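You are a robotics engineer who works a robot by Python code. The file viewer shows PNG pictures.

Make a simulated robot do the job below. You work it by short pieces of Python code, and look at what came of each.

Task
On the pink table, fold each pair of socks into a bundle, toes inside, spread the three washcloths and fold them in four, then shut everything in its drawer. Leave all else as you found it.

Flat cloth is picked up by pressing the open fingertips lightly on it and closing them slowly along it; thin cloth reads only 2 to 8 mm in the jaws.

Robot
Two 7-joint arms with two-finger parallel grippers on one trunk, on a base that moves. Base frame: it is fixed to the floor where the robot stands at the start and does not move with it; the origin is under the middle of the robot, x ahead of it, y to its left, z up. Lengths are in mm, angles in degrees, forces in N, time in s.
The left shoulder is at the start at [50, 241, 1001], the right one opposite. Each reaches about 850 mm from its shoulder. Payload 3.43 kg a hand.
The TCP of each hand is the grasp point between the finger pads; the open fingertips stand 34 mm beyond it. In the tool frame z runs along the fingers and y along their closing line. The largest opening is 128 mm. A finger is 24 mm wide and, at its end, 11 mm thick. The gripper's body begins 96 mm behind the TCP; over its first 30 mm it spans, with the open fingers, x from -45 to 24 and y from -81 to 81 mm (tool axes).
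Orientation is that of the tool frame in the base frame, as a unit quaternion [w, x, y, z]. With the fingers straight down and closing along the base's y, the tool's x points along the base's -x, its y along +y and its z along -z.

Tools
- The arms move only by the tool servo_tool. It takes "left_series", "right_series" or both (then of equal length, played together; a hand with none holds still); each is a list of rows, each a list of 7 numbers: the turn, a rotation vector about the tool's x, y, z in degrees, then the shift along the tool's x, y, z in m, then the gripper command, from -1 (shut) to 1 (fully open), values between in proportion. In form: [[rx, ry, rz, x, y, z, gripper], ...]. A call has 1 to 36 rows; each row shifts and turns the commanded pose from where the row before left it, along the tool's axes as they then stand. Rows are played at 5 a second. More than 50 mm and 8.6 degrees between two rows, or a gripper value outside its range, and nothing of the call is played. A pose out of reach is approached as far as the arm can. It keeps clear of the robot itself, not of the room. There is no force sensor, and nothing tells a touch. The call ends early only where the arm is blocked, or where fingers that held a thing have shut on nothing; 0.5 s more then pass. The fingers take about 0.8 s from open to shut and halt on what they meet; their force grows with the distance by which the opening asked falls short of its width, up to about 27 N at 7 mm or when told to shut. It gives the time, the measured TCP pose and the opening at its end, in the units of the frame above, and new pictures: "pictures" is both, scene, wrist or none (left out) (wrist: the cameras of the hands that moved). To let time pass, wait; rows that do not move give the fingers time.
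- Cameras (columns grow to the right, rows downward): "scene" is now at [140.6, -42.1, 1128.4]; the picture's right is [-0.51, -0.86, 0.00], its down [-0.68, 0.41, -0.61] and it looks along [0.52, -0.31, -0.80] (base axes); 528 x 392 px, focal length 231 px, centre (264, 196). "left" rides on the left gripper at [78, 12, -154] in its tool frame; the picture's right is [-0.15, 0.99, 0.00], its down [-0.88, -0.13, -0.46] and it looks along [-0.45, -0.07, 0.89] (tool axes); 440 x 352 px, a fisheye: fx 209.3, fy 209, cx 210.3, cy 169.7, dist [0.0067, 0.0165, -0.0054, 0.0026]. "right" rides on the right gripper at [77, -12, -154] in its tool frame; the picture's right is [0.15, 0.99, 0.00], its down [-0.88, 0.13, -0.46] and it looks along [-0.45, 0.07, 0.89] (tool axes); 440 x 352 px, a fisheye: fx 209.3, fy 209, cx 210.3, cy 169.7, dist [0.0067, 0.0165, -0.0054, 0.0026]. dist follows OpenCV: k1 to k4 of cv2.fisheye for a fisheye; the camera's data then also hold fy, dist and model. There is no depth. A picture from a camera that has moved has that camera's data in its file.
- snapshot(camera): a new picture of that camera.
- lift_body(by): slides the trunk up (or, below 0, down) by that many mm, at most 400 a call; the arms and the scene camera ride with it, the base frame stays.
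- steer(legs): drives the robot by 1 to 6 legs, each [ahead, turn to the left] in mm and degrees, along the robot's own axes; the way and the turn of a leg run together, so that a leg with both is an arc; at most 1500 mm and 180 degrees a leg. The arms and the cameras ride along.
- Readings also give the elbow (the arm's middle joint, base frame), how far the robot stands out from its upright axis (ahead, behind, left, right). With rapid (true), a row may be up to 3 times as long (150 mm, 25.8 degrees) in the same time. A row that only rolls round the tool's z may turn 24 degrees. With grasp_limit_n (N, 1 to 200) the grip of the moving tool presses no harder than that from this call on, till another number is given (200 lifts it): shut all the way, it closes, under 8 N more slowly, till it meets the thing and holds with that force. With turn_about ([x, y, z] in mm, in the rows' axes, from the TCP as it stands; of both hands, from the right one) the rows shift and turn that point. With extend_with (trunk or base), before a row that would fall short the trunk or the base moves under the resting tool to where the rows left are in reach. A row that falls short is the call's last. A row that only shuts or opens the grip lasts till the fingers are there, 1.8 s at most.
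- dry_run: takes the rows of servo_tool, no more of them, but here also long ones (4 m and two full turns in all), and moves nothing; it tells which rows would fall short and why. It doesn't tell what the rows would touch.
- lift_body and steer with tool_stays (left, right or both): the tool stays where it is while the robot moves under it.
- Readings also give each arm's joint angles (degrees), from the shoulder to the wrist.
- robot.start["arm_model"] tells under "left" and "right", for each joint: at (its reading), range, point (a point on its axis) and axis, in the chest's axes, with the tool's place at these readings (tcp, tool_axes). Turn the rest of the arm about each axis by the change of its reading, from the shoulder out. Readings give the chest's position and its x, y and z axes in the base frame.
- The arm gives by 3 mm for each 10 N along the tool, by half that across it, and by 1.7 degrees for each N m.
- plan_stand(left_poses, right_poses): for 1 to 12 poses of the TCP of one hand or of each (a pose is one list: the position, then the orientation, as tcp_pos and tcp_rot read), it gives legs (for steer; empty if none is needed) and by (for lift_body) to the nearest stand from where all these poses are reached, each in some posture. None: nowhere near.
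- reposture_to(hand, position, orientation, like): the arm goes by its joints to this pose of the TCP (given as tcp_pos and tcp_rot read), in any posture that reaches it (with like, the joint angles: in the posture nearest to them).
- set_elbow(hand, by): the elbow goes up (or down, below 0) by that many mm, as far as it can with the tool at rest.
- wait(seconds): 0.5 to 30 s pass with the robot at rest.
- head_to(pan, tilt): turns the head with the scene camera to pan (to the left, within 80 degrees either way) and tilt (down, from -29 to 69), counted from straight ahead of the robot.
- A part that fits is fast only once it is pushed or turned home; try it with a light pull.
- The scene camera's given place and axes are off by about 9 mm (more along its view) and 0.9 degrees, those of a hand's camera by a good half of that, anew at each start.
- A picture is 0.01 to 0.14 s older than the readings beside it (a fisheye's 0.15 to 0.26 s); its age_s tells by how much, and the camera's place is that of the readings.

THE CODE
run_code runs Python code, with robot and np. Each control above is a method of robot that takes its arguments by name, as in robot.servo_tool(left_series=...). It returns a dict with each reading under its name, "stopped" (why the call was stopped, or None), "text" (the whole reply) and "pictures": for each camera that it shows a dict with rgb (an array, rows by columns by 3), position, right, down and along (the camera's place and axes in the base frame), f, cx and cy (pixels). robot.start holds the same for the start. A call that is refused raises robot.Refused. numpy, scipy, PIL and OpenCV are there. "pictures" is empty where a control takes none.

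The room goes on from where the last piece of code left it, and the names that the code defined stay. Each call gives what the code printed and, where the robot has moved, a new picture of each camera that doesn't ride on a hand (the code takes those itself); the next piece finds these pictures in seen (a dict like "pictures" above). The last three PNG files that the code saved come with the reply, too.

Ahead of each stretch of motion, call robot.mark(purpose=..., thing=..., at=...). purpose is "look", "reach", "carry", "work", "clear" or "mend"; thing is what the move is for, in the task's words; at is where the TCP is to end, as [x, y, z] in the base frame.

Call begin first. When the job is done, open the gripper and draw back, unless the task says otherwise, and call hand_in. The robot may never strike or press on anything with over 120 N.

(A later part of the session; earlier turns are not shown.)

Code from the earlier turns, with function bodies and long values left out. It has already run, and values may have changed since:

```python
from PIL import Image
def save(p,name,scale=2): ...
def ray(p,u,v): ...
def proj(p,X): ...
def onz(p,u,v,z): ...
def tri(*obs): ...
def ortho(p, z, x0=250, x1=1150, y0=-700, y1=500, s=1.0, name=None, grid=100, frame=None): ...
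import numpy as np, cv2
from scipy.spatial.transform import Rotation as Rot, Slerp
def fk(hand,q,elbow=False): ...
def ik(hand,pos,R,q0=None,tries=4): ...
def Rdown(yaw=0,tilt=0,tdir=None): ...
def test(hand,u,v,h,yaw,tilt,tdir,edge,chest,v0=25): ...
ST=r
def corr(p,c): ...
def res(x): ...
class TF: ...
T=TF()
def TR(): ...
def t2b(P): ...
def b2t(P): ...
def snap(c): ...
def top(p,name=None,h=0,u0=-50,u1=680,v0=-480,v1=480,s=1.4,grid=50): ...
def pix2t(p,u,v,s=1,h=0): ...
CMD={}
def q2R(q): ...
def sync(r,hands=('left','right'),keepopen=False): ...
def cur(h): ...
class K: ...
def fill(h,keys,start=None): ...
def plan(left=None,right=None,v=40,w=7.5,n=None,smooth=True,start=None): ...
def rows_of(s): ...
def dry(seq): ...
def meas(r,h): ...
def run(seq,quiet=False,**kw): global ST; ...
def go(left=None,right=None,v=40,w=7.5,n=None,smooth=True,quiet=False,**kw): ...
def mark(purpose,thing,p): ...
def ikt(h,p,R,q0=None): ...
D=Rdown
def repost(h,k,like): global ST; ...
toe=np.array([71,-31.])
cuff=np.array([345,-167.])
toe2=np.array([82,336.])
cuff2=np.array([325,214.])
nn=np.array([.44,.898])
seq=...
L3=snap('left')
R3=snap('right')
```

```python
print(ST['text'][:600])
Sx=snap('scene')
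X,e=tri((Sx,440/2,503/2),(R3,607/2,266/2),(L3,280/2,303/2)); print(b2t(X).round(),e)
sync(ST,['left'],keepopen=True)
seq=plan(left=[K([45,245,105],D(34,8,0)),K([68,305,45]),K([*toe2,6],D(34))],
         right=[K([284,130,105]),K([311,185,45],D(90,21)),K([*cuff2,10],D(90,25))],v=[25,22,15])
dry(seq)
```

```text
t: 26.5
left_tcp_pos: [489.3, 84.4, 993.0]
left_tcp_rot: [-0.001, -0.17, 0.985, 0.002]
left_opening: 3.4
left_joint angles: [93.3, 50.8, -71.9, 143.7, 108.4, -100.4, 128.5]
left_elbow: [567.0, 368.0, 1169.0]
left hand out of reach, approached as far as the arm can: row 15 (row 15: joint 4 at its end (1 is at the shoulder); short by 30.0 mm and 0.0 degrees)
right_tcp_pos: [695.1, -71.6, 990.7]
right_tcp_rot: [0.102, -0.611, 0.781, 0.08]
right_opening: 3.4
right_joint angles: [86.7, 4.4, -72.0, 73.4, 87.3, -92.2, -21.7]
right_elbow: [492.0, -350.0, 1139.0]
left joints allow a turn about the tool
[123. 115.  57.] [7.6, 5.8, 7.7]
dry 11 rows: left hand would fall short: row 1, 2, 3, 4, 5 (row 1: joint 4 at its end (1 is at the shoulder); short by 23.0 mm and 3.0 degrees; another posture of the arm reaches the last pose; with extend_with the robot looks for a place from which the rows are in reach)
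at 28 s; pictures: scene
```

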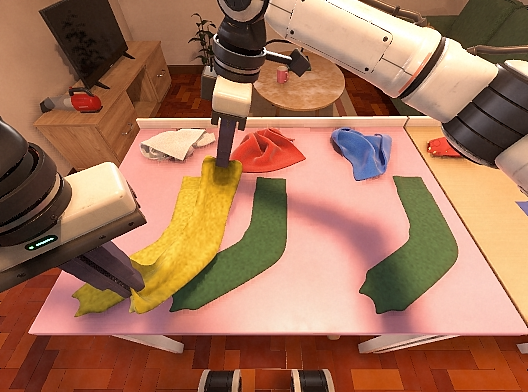

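```python
lib4=r'''
def ok(seq,show=False):
    rows={h+'_series':rows_of(s) for h,s in seq.items()}
    n=len(next(iter(rows.values())))
    if n>36:
        idx=np.unique(np.linspace(0,n,37).round().astype(int))
        rows={h+'_series':rows_of([s[i] for i in idx]) for h,s in seq.items()}
    r=robot.dry_run(**rows); bad='short' in r['text'] and 'would fall short' in r['text']
    if bad or show: print('dry',n,'rows:',r['text'])
    return not bad
def run(seq,quiet=False,**kw):
    global ST
    n=len(next(iter(seq.values())))-1
    for i in range(0,n,36):
        j=min(n,i+36)
        r=robot.servo_tool(**{h+'_series':rows_of(s[i:j+1]) for h,s in seq.items()},**kw); ST=r
        for h,s in seq.items(): CMD[h]=[*s[j].tcp(),s[j].o]
        if r['stopped'] or 'out of reach' in r['text']:
            print('STOPPED',r['stopped']); print(r['text']); sync(r,list(seq),keepopen=True); raise RuntimeError('stopped')
    if not quiet:
        for h in seq:
            m=meas(r,h); c=cur(h)
            print(h,'t',r['t'],'tip',m.round(1),'err',(m-c.p).round(1),'rot err %.1f'%np.degrees(Rot.from_matrix(q2R(r[h+'_tcp_rot']).T@CMD[h][1]).magnitude()),'open',r[h+'_opening'],'q',np.round(r[h+'_joint angles']).astype(int).tolist())
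    return r
def go(left=None,right=None,v=40,w=7.5,n=None,smooth=True,quiet=False,**kw):
    seq=plan(left,right,v,w,n,smooth)
    if not ok(seq): raise RuntimeError('dry run falls short; nothing moved')
    return run(seq,quiet=quiet,**kw)
'''
open('lib4.py','w').write(lib4); exec(lib4)
go(left=[K([58,225,150],D(34,4,180)),K([66,275,100],D(34,4,180)),K([75,312,48],D(34)),K([*toe2,6],D(34))],
   right=[K([285,125,150]),K([297,158,100]),K([313,190,48],D(90,21)),K([*cuff2,11],D(90,25))],v=[30,28,24,16])
L3=snap('left');R3=snap('right');save(L3,'left.png');save(R3,'right.png');top(snap('scene'),'scene.png',h=4,u1=450,v0=-100)
```

```text
left t 30.6 tip [ 81.8 335.5   7. ] err [-0.2 -0.5  1. ] rot err 0.2 open 3.4 q [68, 81, -84, 135, 76, -81, 89]
right t 30.6 tip [325.1 213.2  10.8] err [ 0.1 -0.8 -0.2] rot err 0.3 open 3.4 q [74, -16, -75, 35, 82, -70, -44]
at 31 s; pictures: scene, left.png, right.png, scene.png
```

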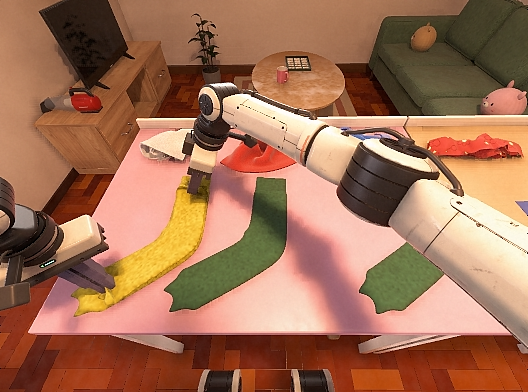

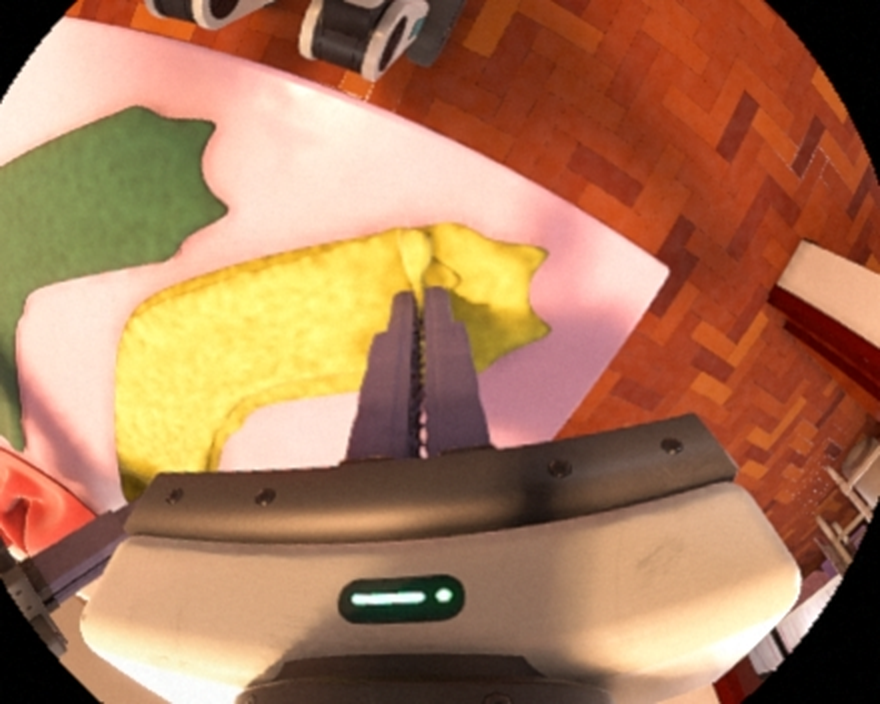

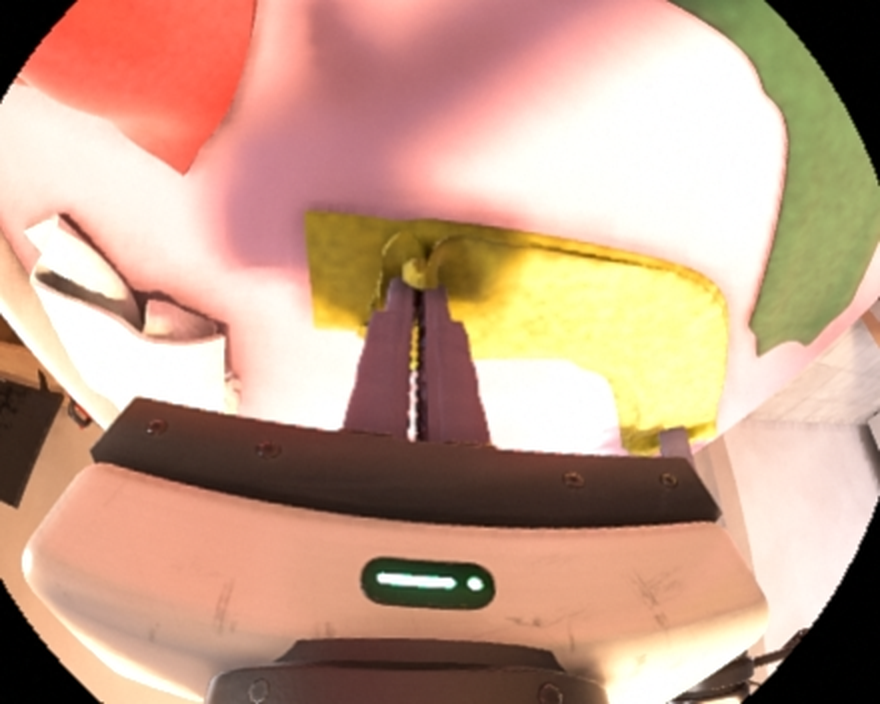

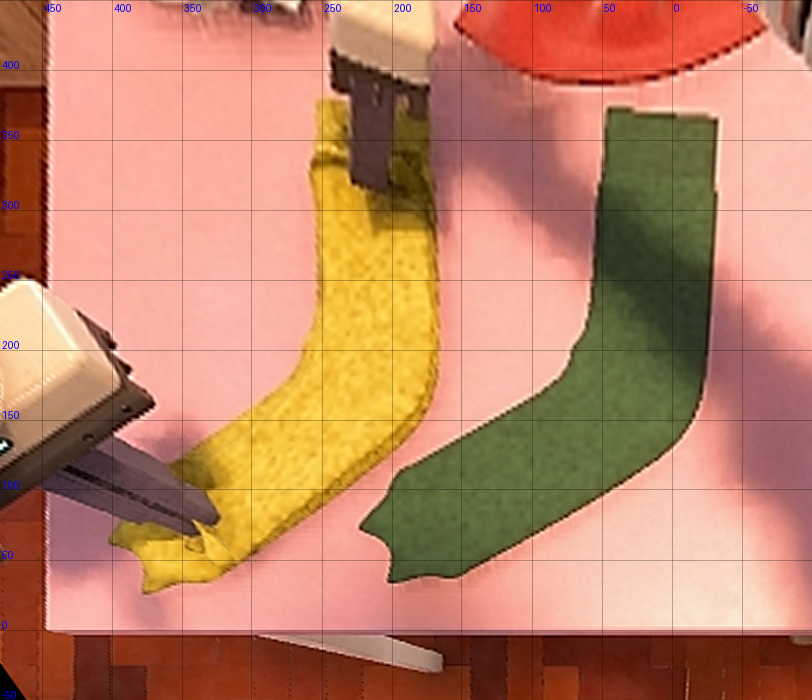

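```python
mark('clear','yellow sock',[60,360,70])
dt=np.array([-.56,.83])
go(left=[K([*toe2,5.5],o=8),K([*(toe2+20*dt),5.5],o=46),K([*(toe2+24*dt),60],o=50)],
   right=[K([*cuff2,9.5],o=8),K([345,214,9.5],D(90,27),o=46),K([335,170,70],D(90,22),o=50)],n=[1,7,3],smooth=False)
L3=snap('left');R3=snap('right');save(L3,'left.png');save(R3,'right.png');top(snap('scene'),'scene.png',h=4,u1=450,v0=-100)
```

```text
left t 34.0 tip [ 67.7 356.1  60. ] err [-0.9  0.2  0. ] rot err 0.3 open 49.0 q [72, 88, -77, 138, 86, -87, 84]
right t 34.0 tip [327.1 170.7  69.8] err [-7.9  0.7 -0.2] rot err 1.0 open 49.0 q [85, -7, -88, 48, 97, -72, -37]
at 34 s; pictures: scene, left.png, right.png, scene.png
```

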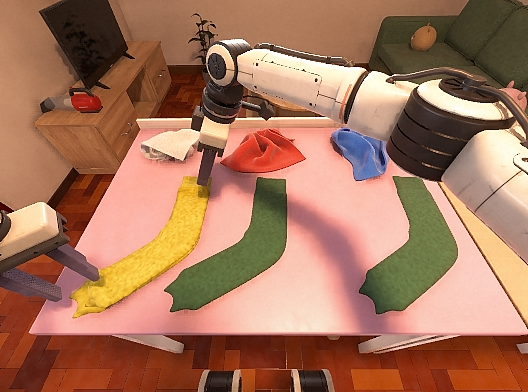

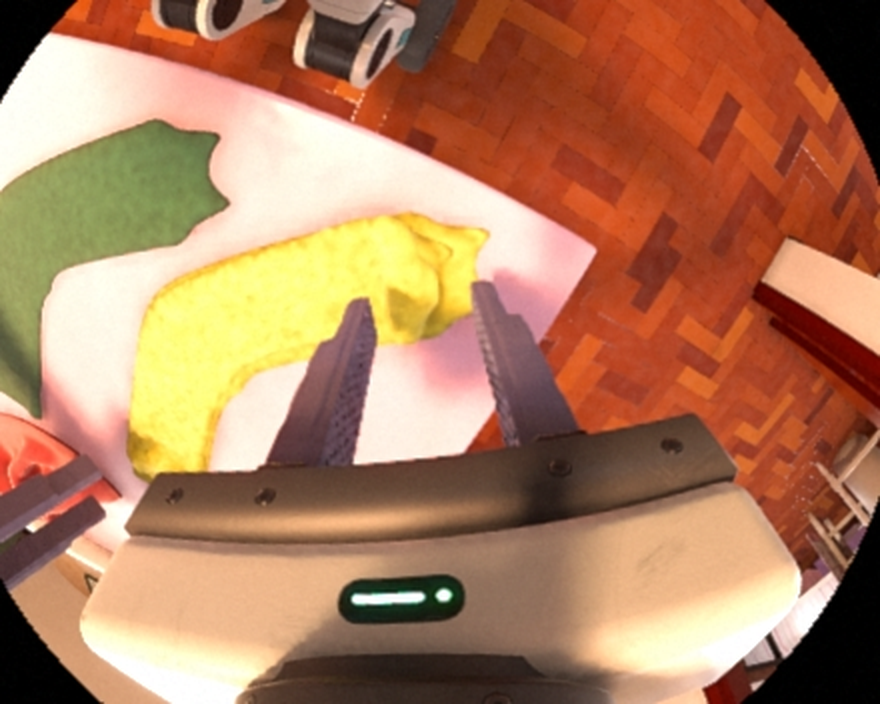

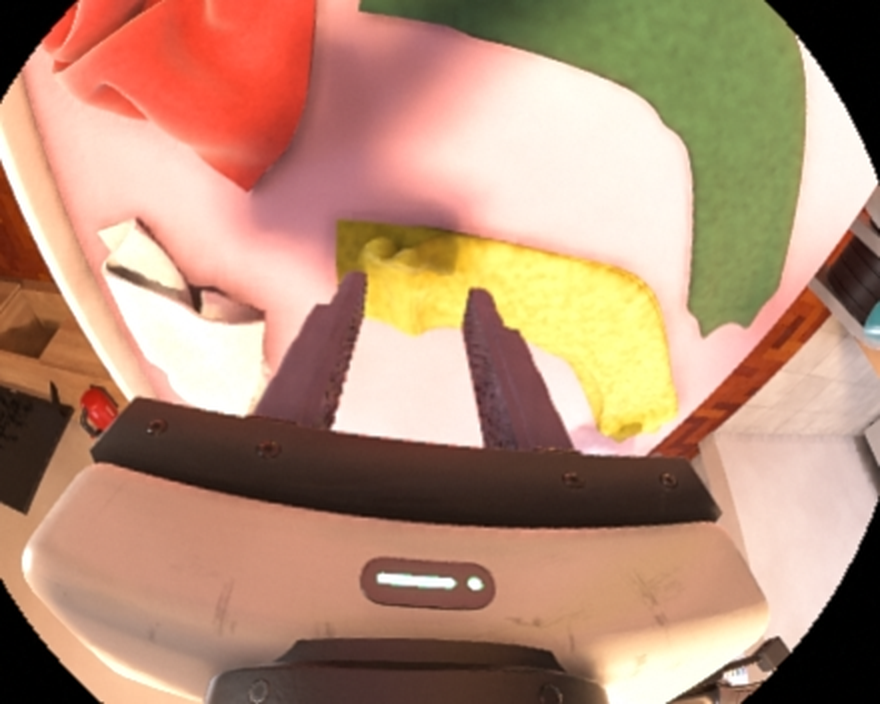

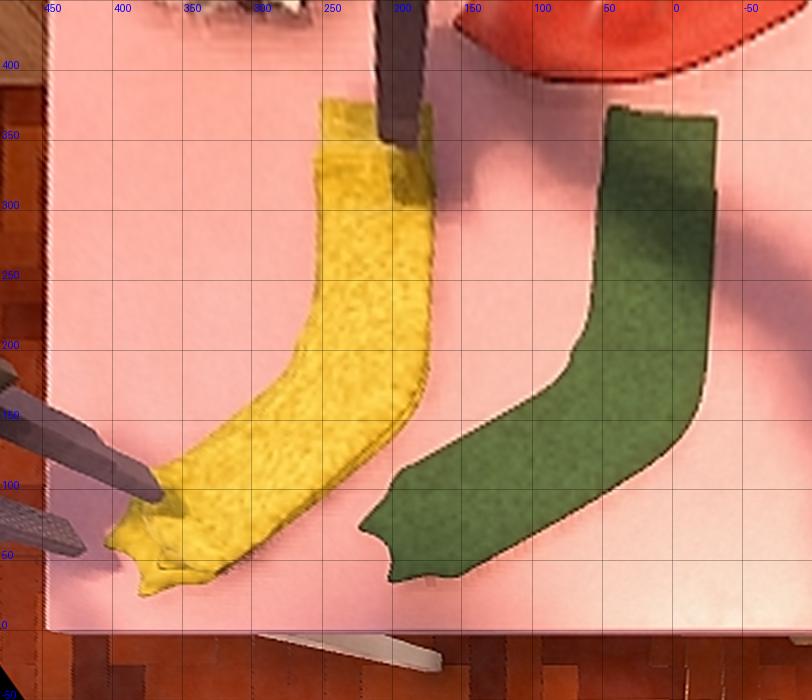

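```python
def crop(p,box,name,s=6):
    im=Image.fromarray(np.asarray(p['rgb']).astype(np.uint8)).crop(box); im=im.resize((im.width*s,im.height*s),Image.BICUBIC); im.save(name); return im
def enh(name,g=2.0):
    a=np.asarray(Image.open(name).convert('RGB')).astype(np.float32)
    b=cv2.GaussianBlur(a,(0,0),25); Image.fromarray(np.clip(b*0.8+g*(a-b),0,255).astype(np.uint8)).save(name)
r=robot.snapshot(camera='right'); print([k for k in r if k!='pictures']); print(r['text'])
crop(snap('right'),(150,95,270,185),'a.png',7);enh('a.png')
crop(snap('left'),(150,90,270,185),'b.png',7);enh('b.png')
crop(snap('scene'),(60,165,230,325),'c.png',6);enh('c.png')
```

```text
['stopped', 'text', 'taken']
taken
at 34 s; pictures: a.png, b.png, c.png
```

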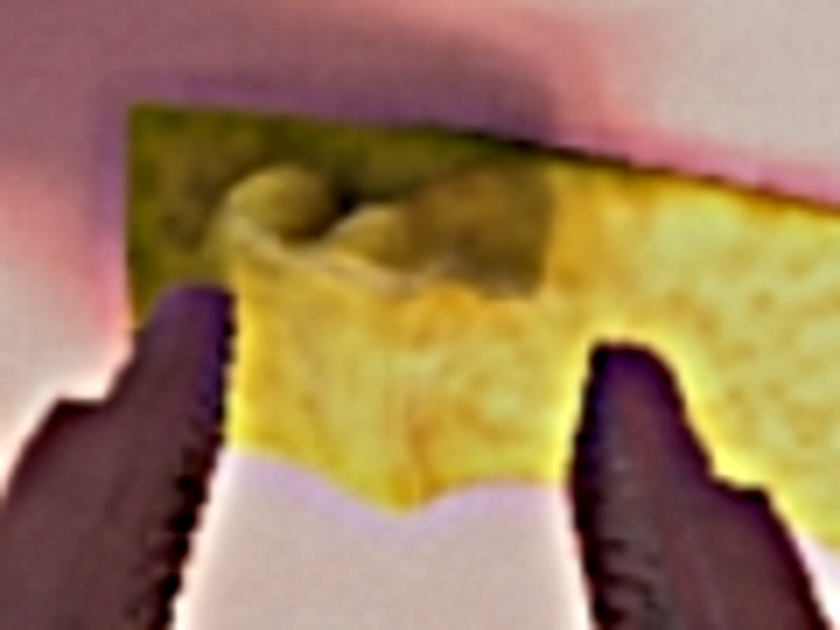

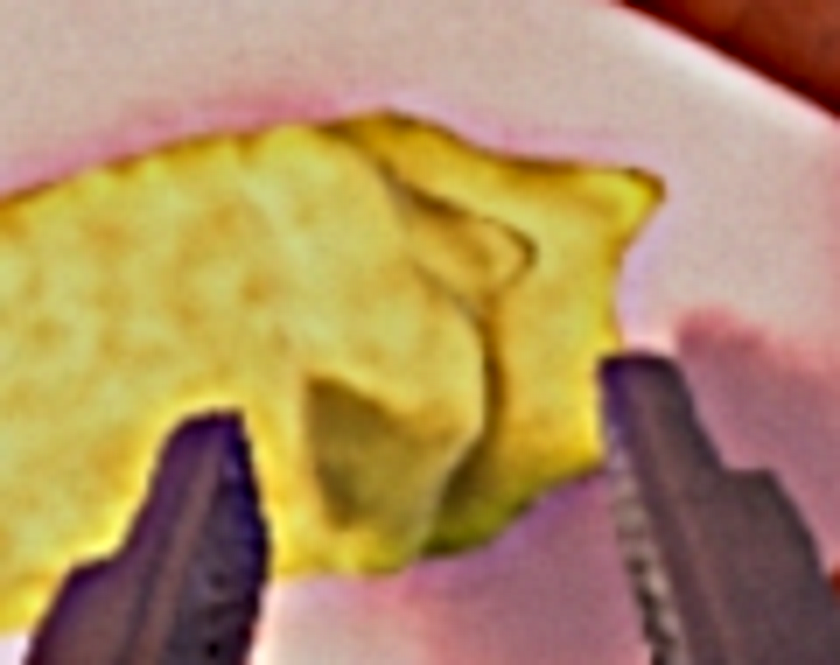

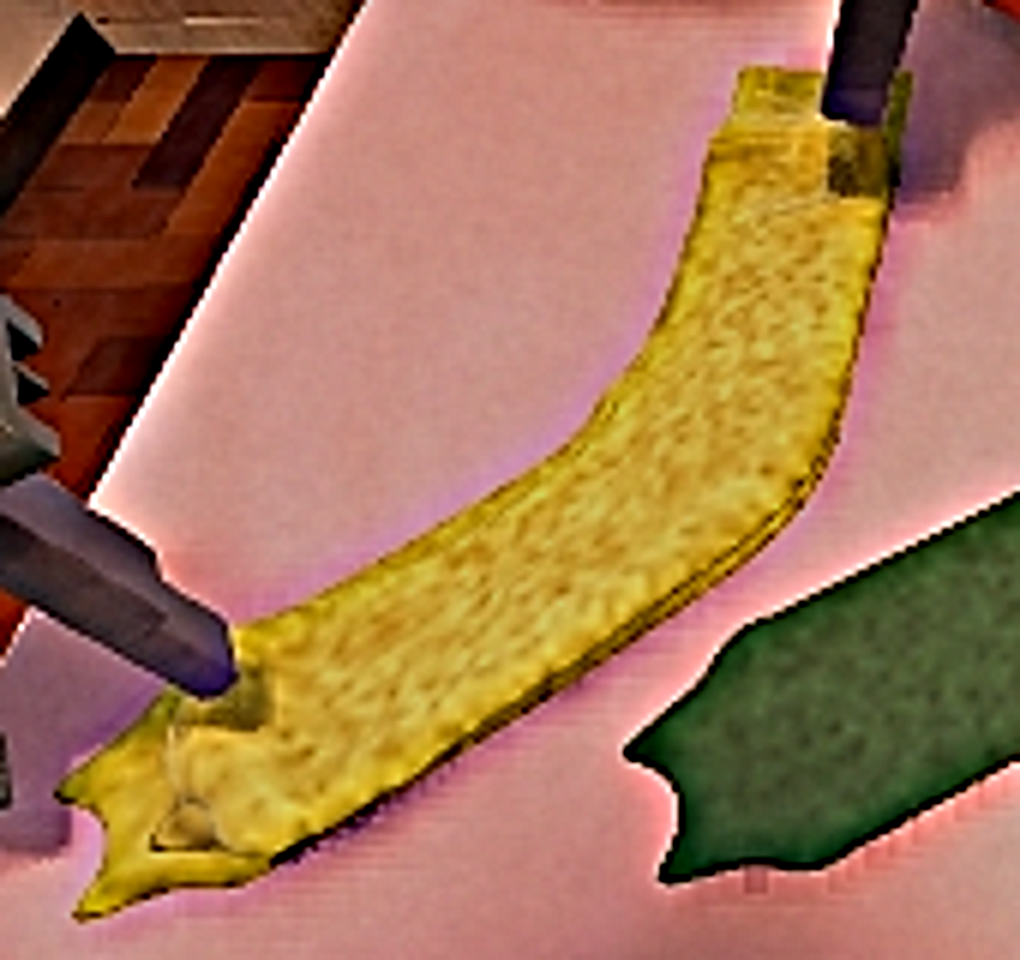

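```python
r=robot.wait(seconds=0.5); ST=r; print(meas(r,'right'),r['right_joint angles'],r['chest position'])
d=np.array([.56,-.83]); s0=np.array([45.,393.])
c0=s0+46*d; c1=s0+65*d
mark('reach','toes of the yellow pair',[*c0,4])
go(left=[K([*c0,25],D(34,3.5,-56),50),K([*c0,3.2])],right=[K([335,80,75],D(90,10)),K([342,6,70],D(90))],v=[35,35],n=[3,3])
go(left=[K([*(s0+58*d),3.2],D(34,5.5,-56),22),K([*c1,3.4],D(34,8,-56),0),K([*c1,3.6],o=0)],n=[4,3,2],smooth=False)
L3=snap('left');save(L3,'left.png')
```

```text
[326.88708343 170.77285137  69.5878422 ] [85.4, -6.7, -87.8, 48.3, 97.0, -71.6, -36.7] [201.8, -24.5, 1151.7]
left t 36.1 tip [ 70.6 354.5   4.7] err [-0.2 -0.3  1.5] rot err 0.3 open 49.0 q [65, 89, -83, 136, 77, -75, 82]
right t 36.1 tip [333.6   7.2  72.2] err [-8.4  1.2  2.2] rot err 0.9 open 49.0 q [93, 4, -97, 59, 96, -86, -35]
left t 38.0 tip [ 81.1 339.3   4.8] err [-0.3  0.2  1.2] rot err 0.3 open 7.8 q [64, 90, -83, 136, 77, -70, 82]
at 38 s; pictures: scene, left.png
```

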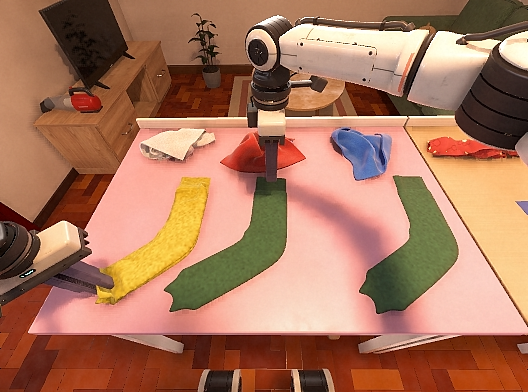

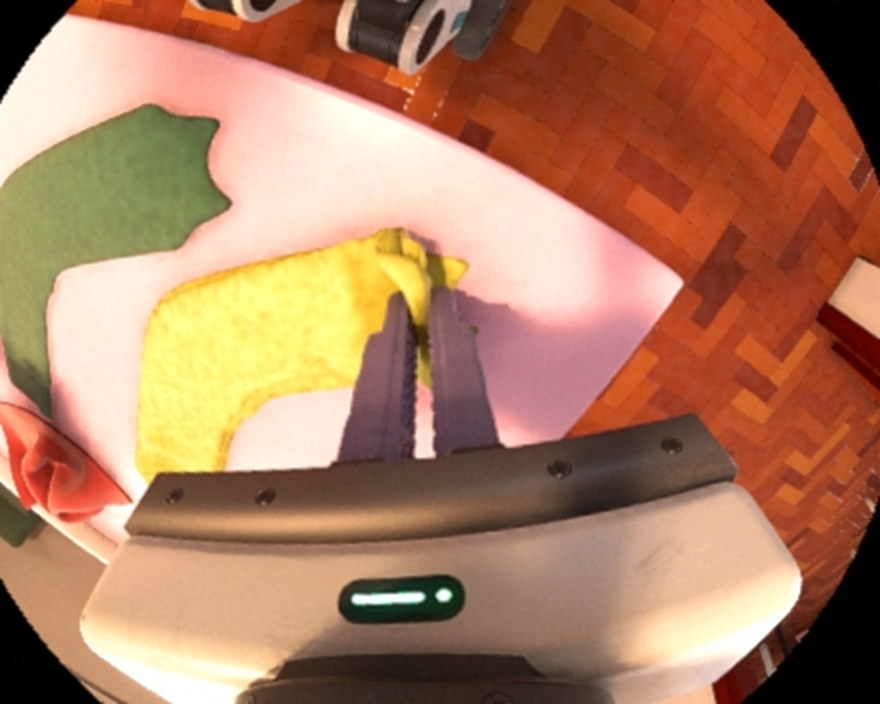

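```python
sync(ST,['right'],keepopen=True)
F=np.array([118,285.]); e=np.array([.83,-.56])
mark('work','fold the yellow toes in',[160,257,22])
go(left=[K([*(F-55*d),30],D(36,0)),K([*(F-25*d),58],D(42,10,135)),K([*(F+15*e),60],D(50,22,142)),K([*(F+42*e),42],D(56,32,146)),K([*(F+52*e),23],D(56,35,146))],v=22)
L3=snap('left');save(L3,'left.png'); crop(snap('scene'),(60,165,260,335),'c.png',5)
```

```text
left t 41.3 tip [160.8 256.3  23.8] err [-0.3  0.4  0.8] rot err 0.2 open 5.3 q [88, 28, -107, 84, 103, -104, 112]
at 41 s; pictures: scene, left.png, c.png
```

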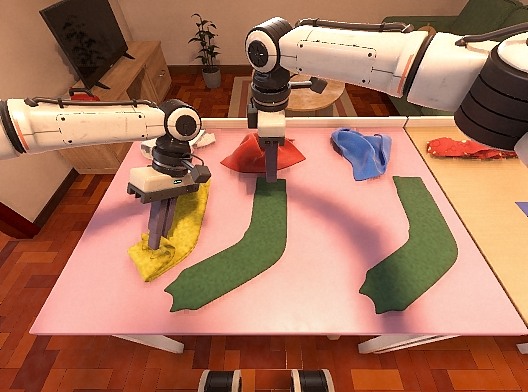

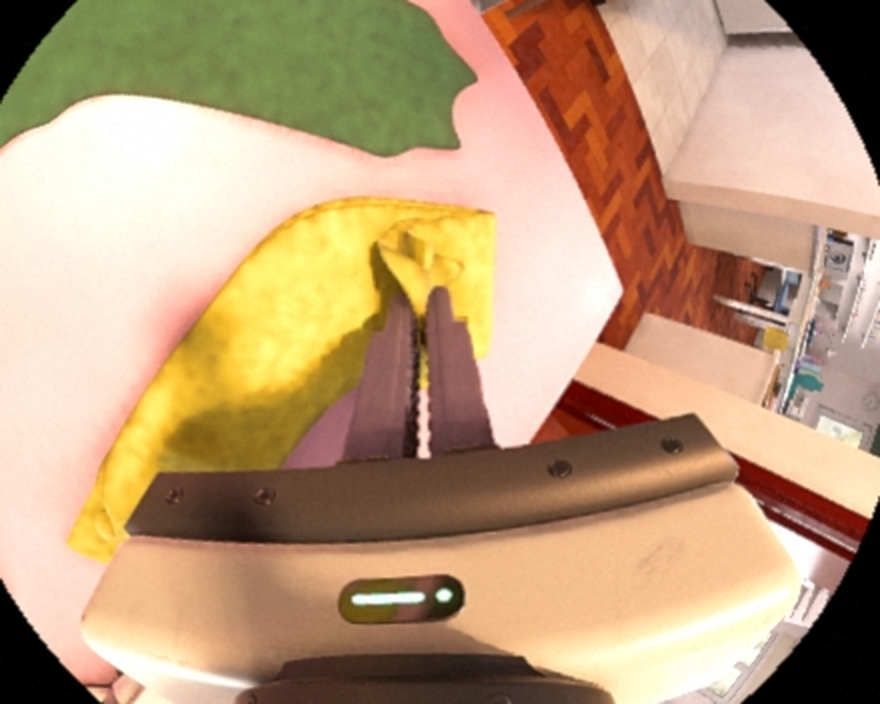

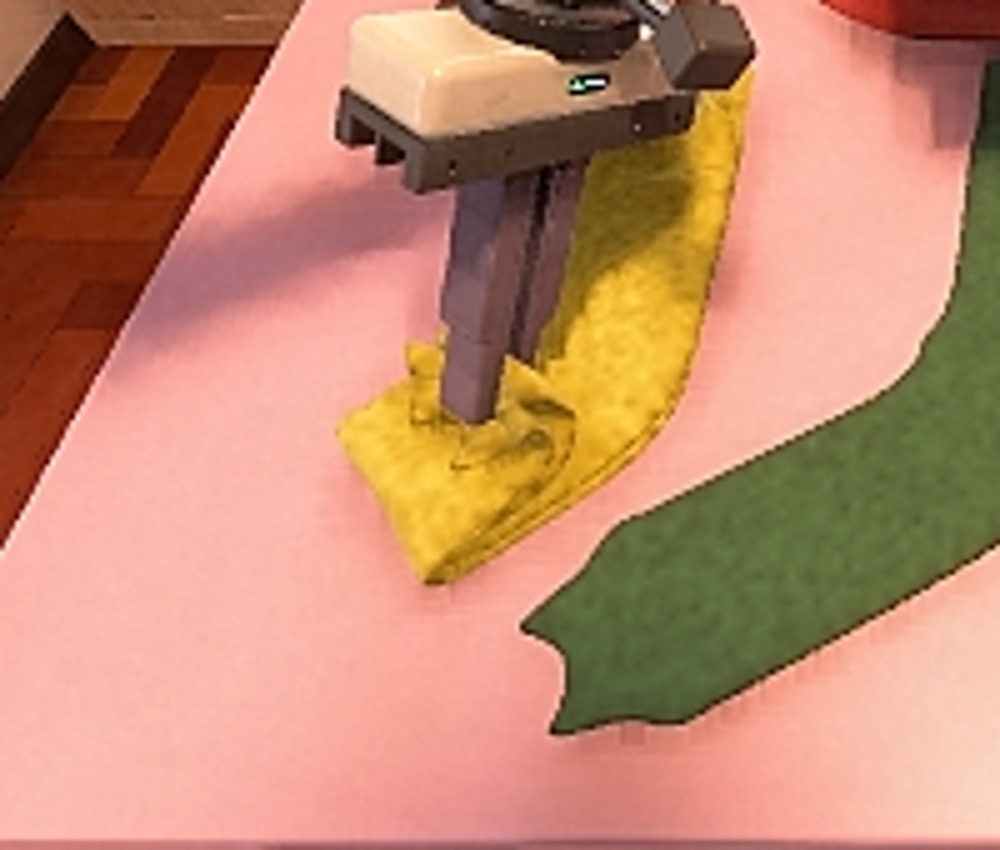

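```python
mark('clear','yellow toes',[190,237,70])
pp=F+52*e
go(left=[K([*pp,25],o=26),K([*(pp+35*e),70],o=30)],n=[3,2],smooth=False,quiet=True)
mark('reach','cuffs of the yellow pair',[345,213,4])
go(left=[K([345,213,55],D(90),52)])
L3=snap('left');save(L3,'left.png'); top(L3,'b.png',h=7,u0=80,u1=430,v0=120,v1=340,s=3,grid=20);enh('b.png',1.6); crop(snap('scene'),(60,165,260,335),'c.png',5)
```

```text
left t 45.6 tip [344.2 215.   55. ] err [-0.8  2.   0. ] rot err 0.2 open 52.1 q [98, 28, -108, 72, 101, -78, 132]
at 46 s; pictures: scene, left.png, b.png, c.png
```

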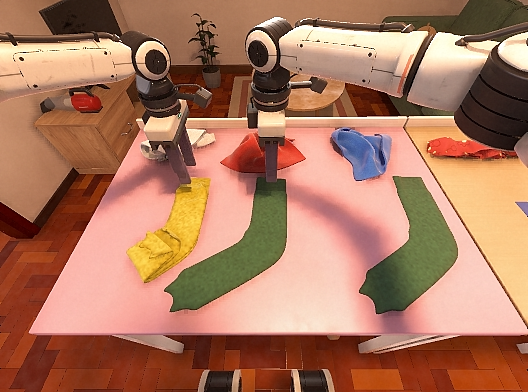

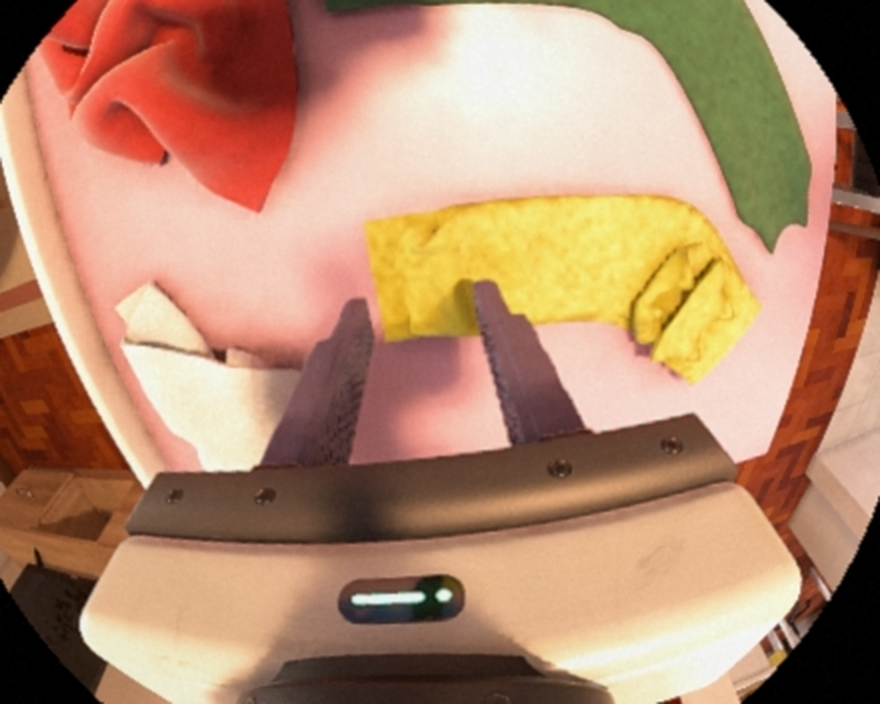

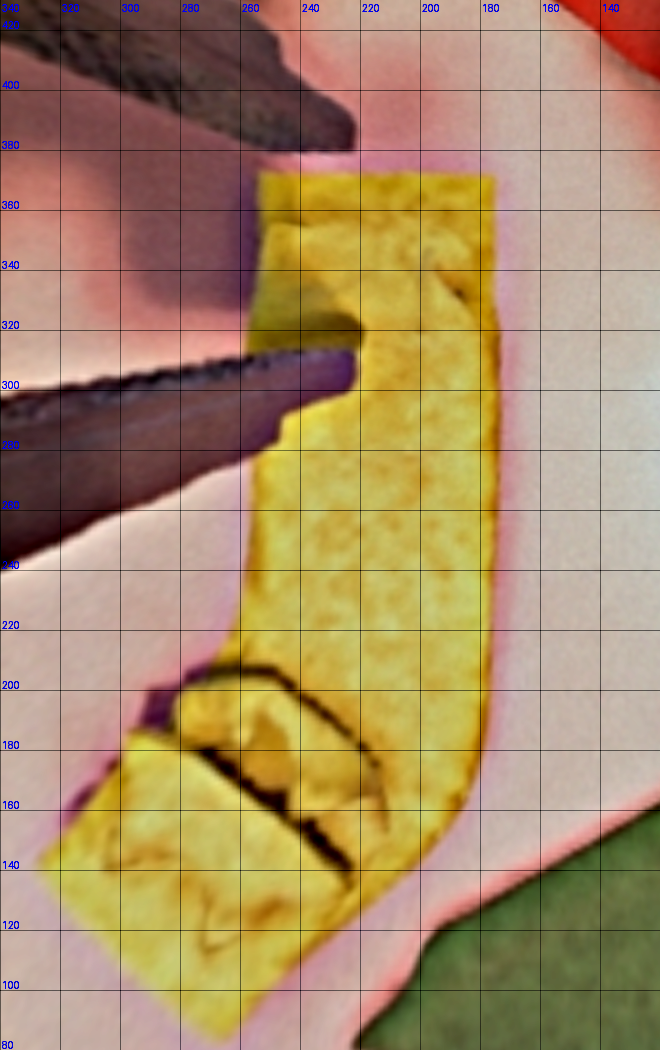

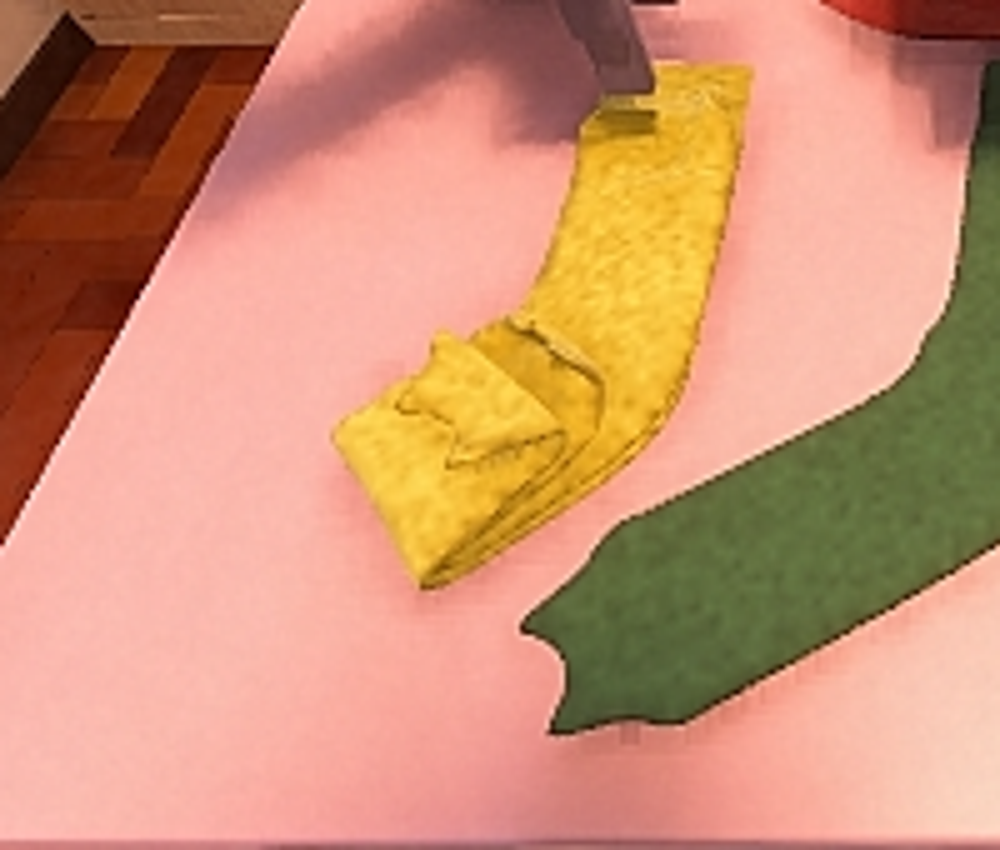

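```python
sync(ST,['left'],keepopen=True)
go(left=[K([340,215,20],D(90,4,180),38),K([340,215,3.2])],n=[2,2],quiet=True)
go(left=[K([331,215,3.2],D(90,6,180),18),K([325,215,3.4],D(90,8,180),0),K([325,215,3.6],o=0)],n=[3,3,2],smooth=False)
L3=snap('left');crop(L3,(150,90,290,195),'b.png',6)
```

```text
left t 48.4 tip [325.6 214.    5.9] err [ 0.6 -1.   2.3] rot err 0.6 open 6.8 q [92, 25, -109, 64, 104, -80, 126]
at 49 s; pictures: scene, b.png
```

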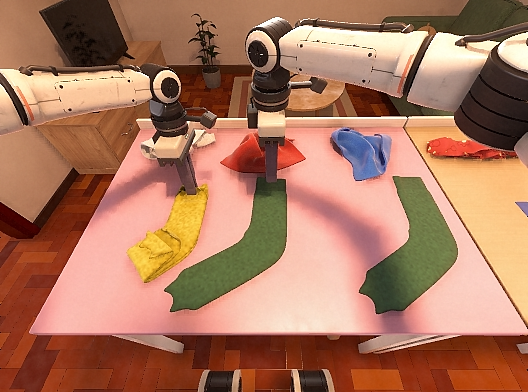

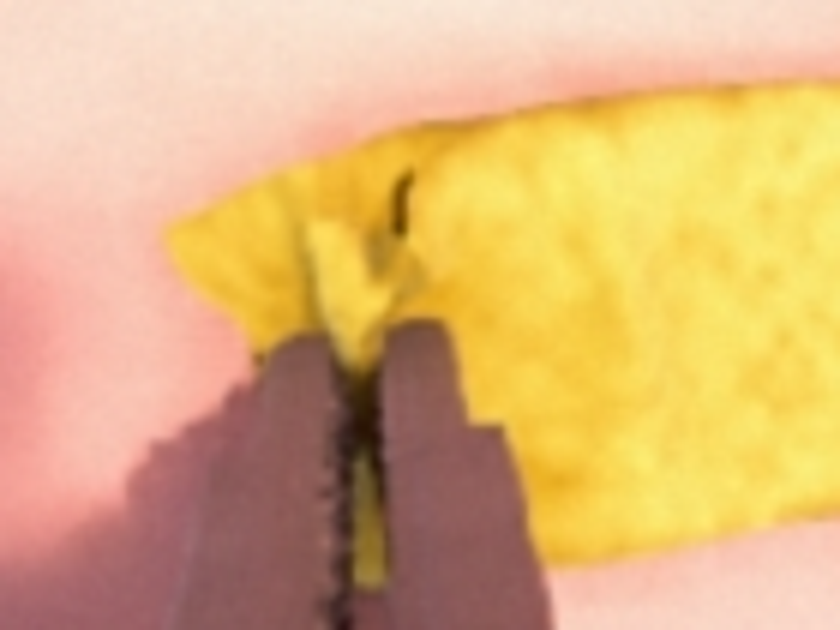

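```python
mark('work','fold the yellow cuffs over the toes',[132,280,38])
go(left=[K([312,215,40],D(90,4,180)),K([270,217,88],D(84,0)),K([225,224,106],D(75,6,-15))],v=26)
L3=snap('left');crop(L3,(130,80,380,220),'b.png',4); crop(snap('scene'),(60,135,260,305),'c.png',5)
```

```text
left t 50.9 tip [225. 224. 106.] err [-0.  0.  0.] rot err 0.3 open 6.5 q [108, 49, -107, 114, 94, -78, 138]
at 51 s; pictures: scene, b.png, c.png
```

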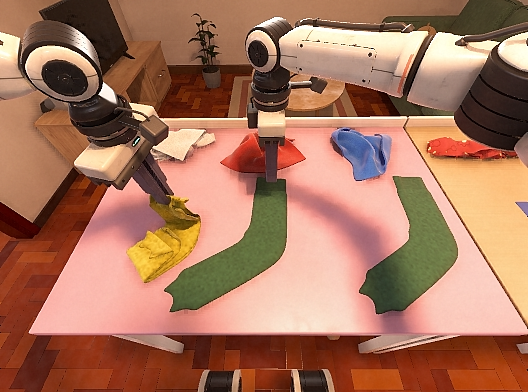

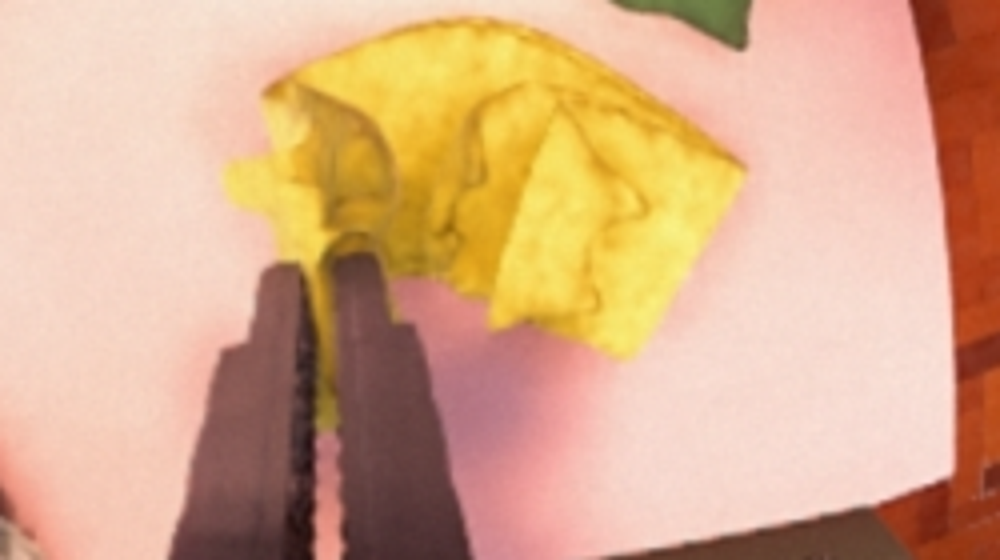

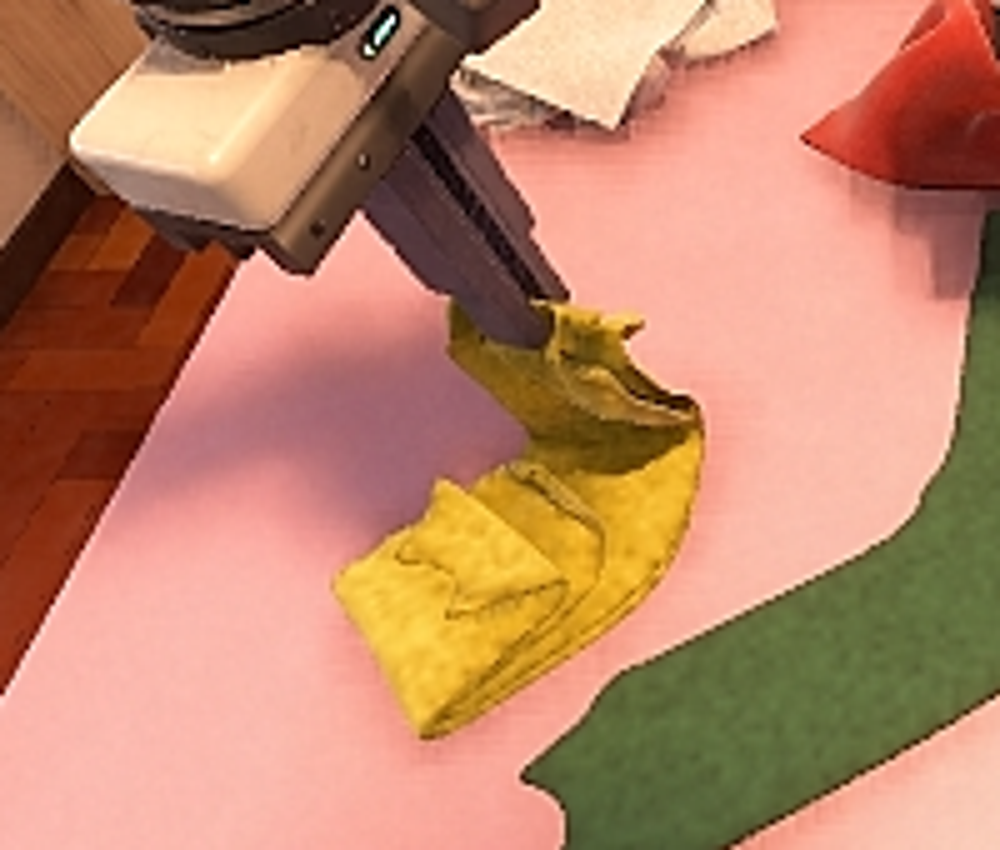

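```python
Sx=snap('scene')
def trit(*o):
    X,e=tri(*[(p,u-.5,v-.5) for p,u,v in o]); return b2t(X).round(),e
print(trit((L3,291.2,133),(Sx,150,258)),trit((L3,279.5,156),(Sx,139.4,245.6)),trit((L3,316.7,121.5),(Sx,145.4,282.8)),trit((L3,287.5,170),(Sx,126.2,252)))
go(left=[K([175,250,96],D(62,12,-28)),K([140,274,64],D(52,17,-38)),K([126,284,36],D(48,20,-42))],v=24)
L3=snap('left');crop(L3,(130,80,380,220),'b.png',4); crop(snap('scene'),(60,165,260,335),'c.png',5)
```

```text
(array([132., 262.,  24.]), [0.1, 0.1]) (array([157., 288.,  30.]), [1.4, 1.4]) (array([ 87., 264.,   7.]), [0.1, 0.1]) (array([150., 322.,  13.]), [0.6, 0.6])
left t 54.1 tip [127.1 283.7  35.7] err [ 1.1 -0.3 -0.3] rot err 0.3 open 6.2 q [100, 86, -116, 140, 73, -59, 104]
at 54 s; pictures: scene, b.png, c.png
```

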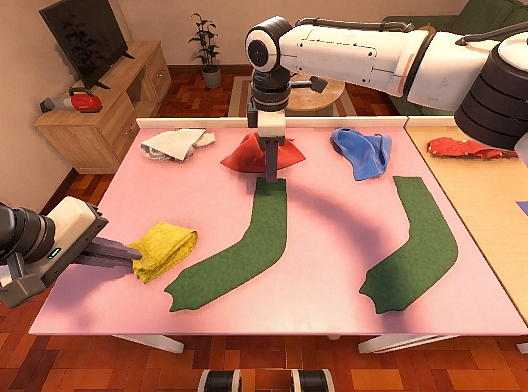

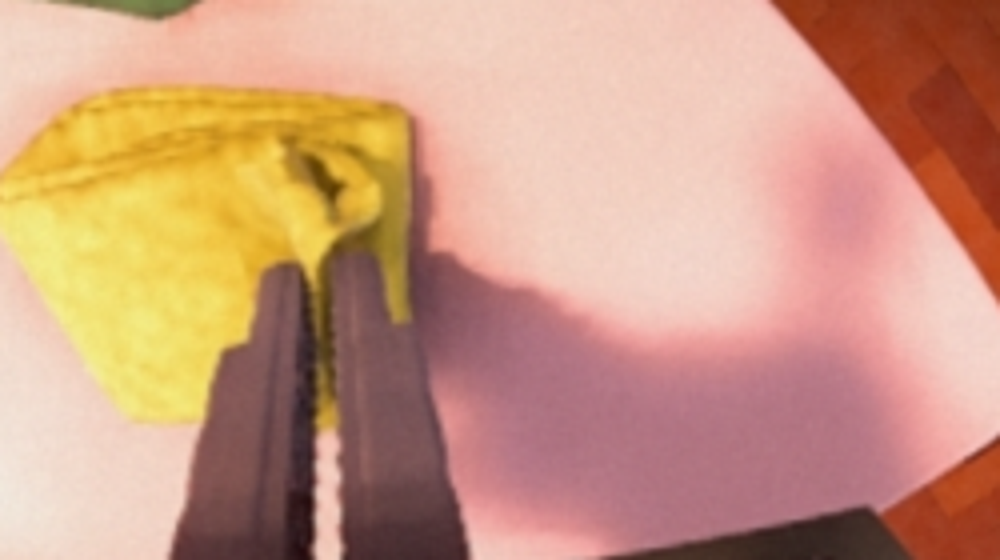

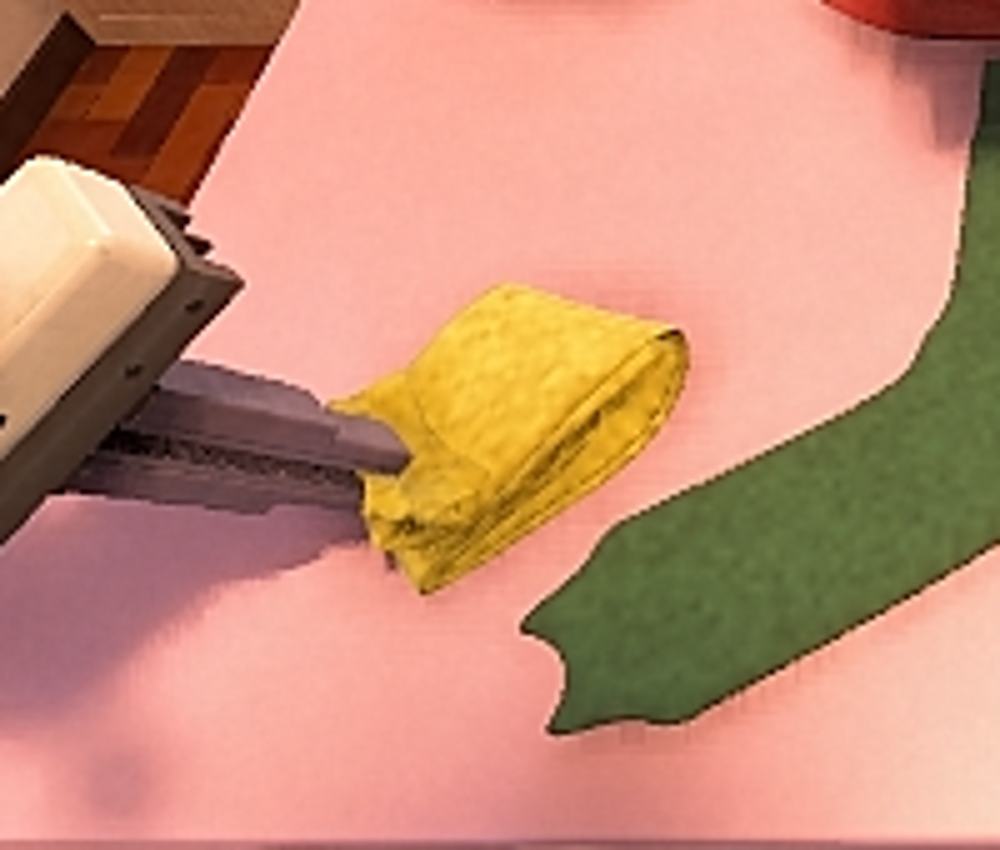

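```python
mark('clear','yellow bundle',[110,298,85])
go(left=[K([126,284,30],o=6),K([126,284,31],o=28),K([116,292,85],D(44,8,-42),o=32)],n=[1,3,3],smooth=False,quiet=True)
for a in [('left',[80,-218,4],D(31,20,-59)),('left',[80,-218,4],D(31,25,-149)),('left',[80,-218,4],D(31,20,-100)),('left',[50,-285,110],D(31,30,-90)),('left',[60,-285,110],D(31,35,-100)),('left',[80,-218,4],D(31,25,-90)),('right',[300,-435,110],D(90)),('right',[331,-368,4],D(90))]:
    print(a[0],a[1],ikt(*a))
Sx=snap('scene'); top(Sx,'a.png',h=3,u1=480,s=1.6)
```

```text
left [80, -218, 4] (0.0, [81, -19, -101, 90, 65, -70, 145])
left [80, -218, 4] (6.4, [73, -20, -90, 60, 97, -78, 108])
left [80, -218, 4] (0.0, [84, -15, -102, 84, 85, -59, 130])
left [50, -285, 110] (0.0, [94, -20, -94, 88, 84, -56, 141])
left [60, -285, 110] (0.0, [91, -15, -94, 87, 90, -51, 133])
left [80, -218, 4] (0.0, [81, -11, -102, 91, 74, -56, 137])
right [300, -435, 110] (0.0, [98, 61, -98, 73, 94, -91, -78])
right [331, -368, 4] (0.0, [87, 50, -101, 69, 93, -77, -71])
at 56 s; pictures: scene, a.png
```

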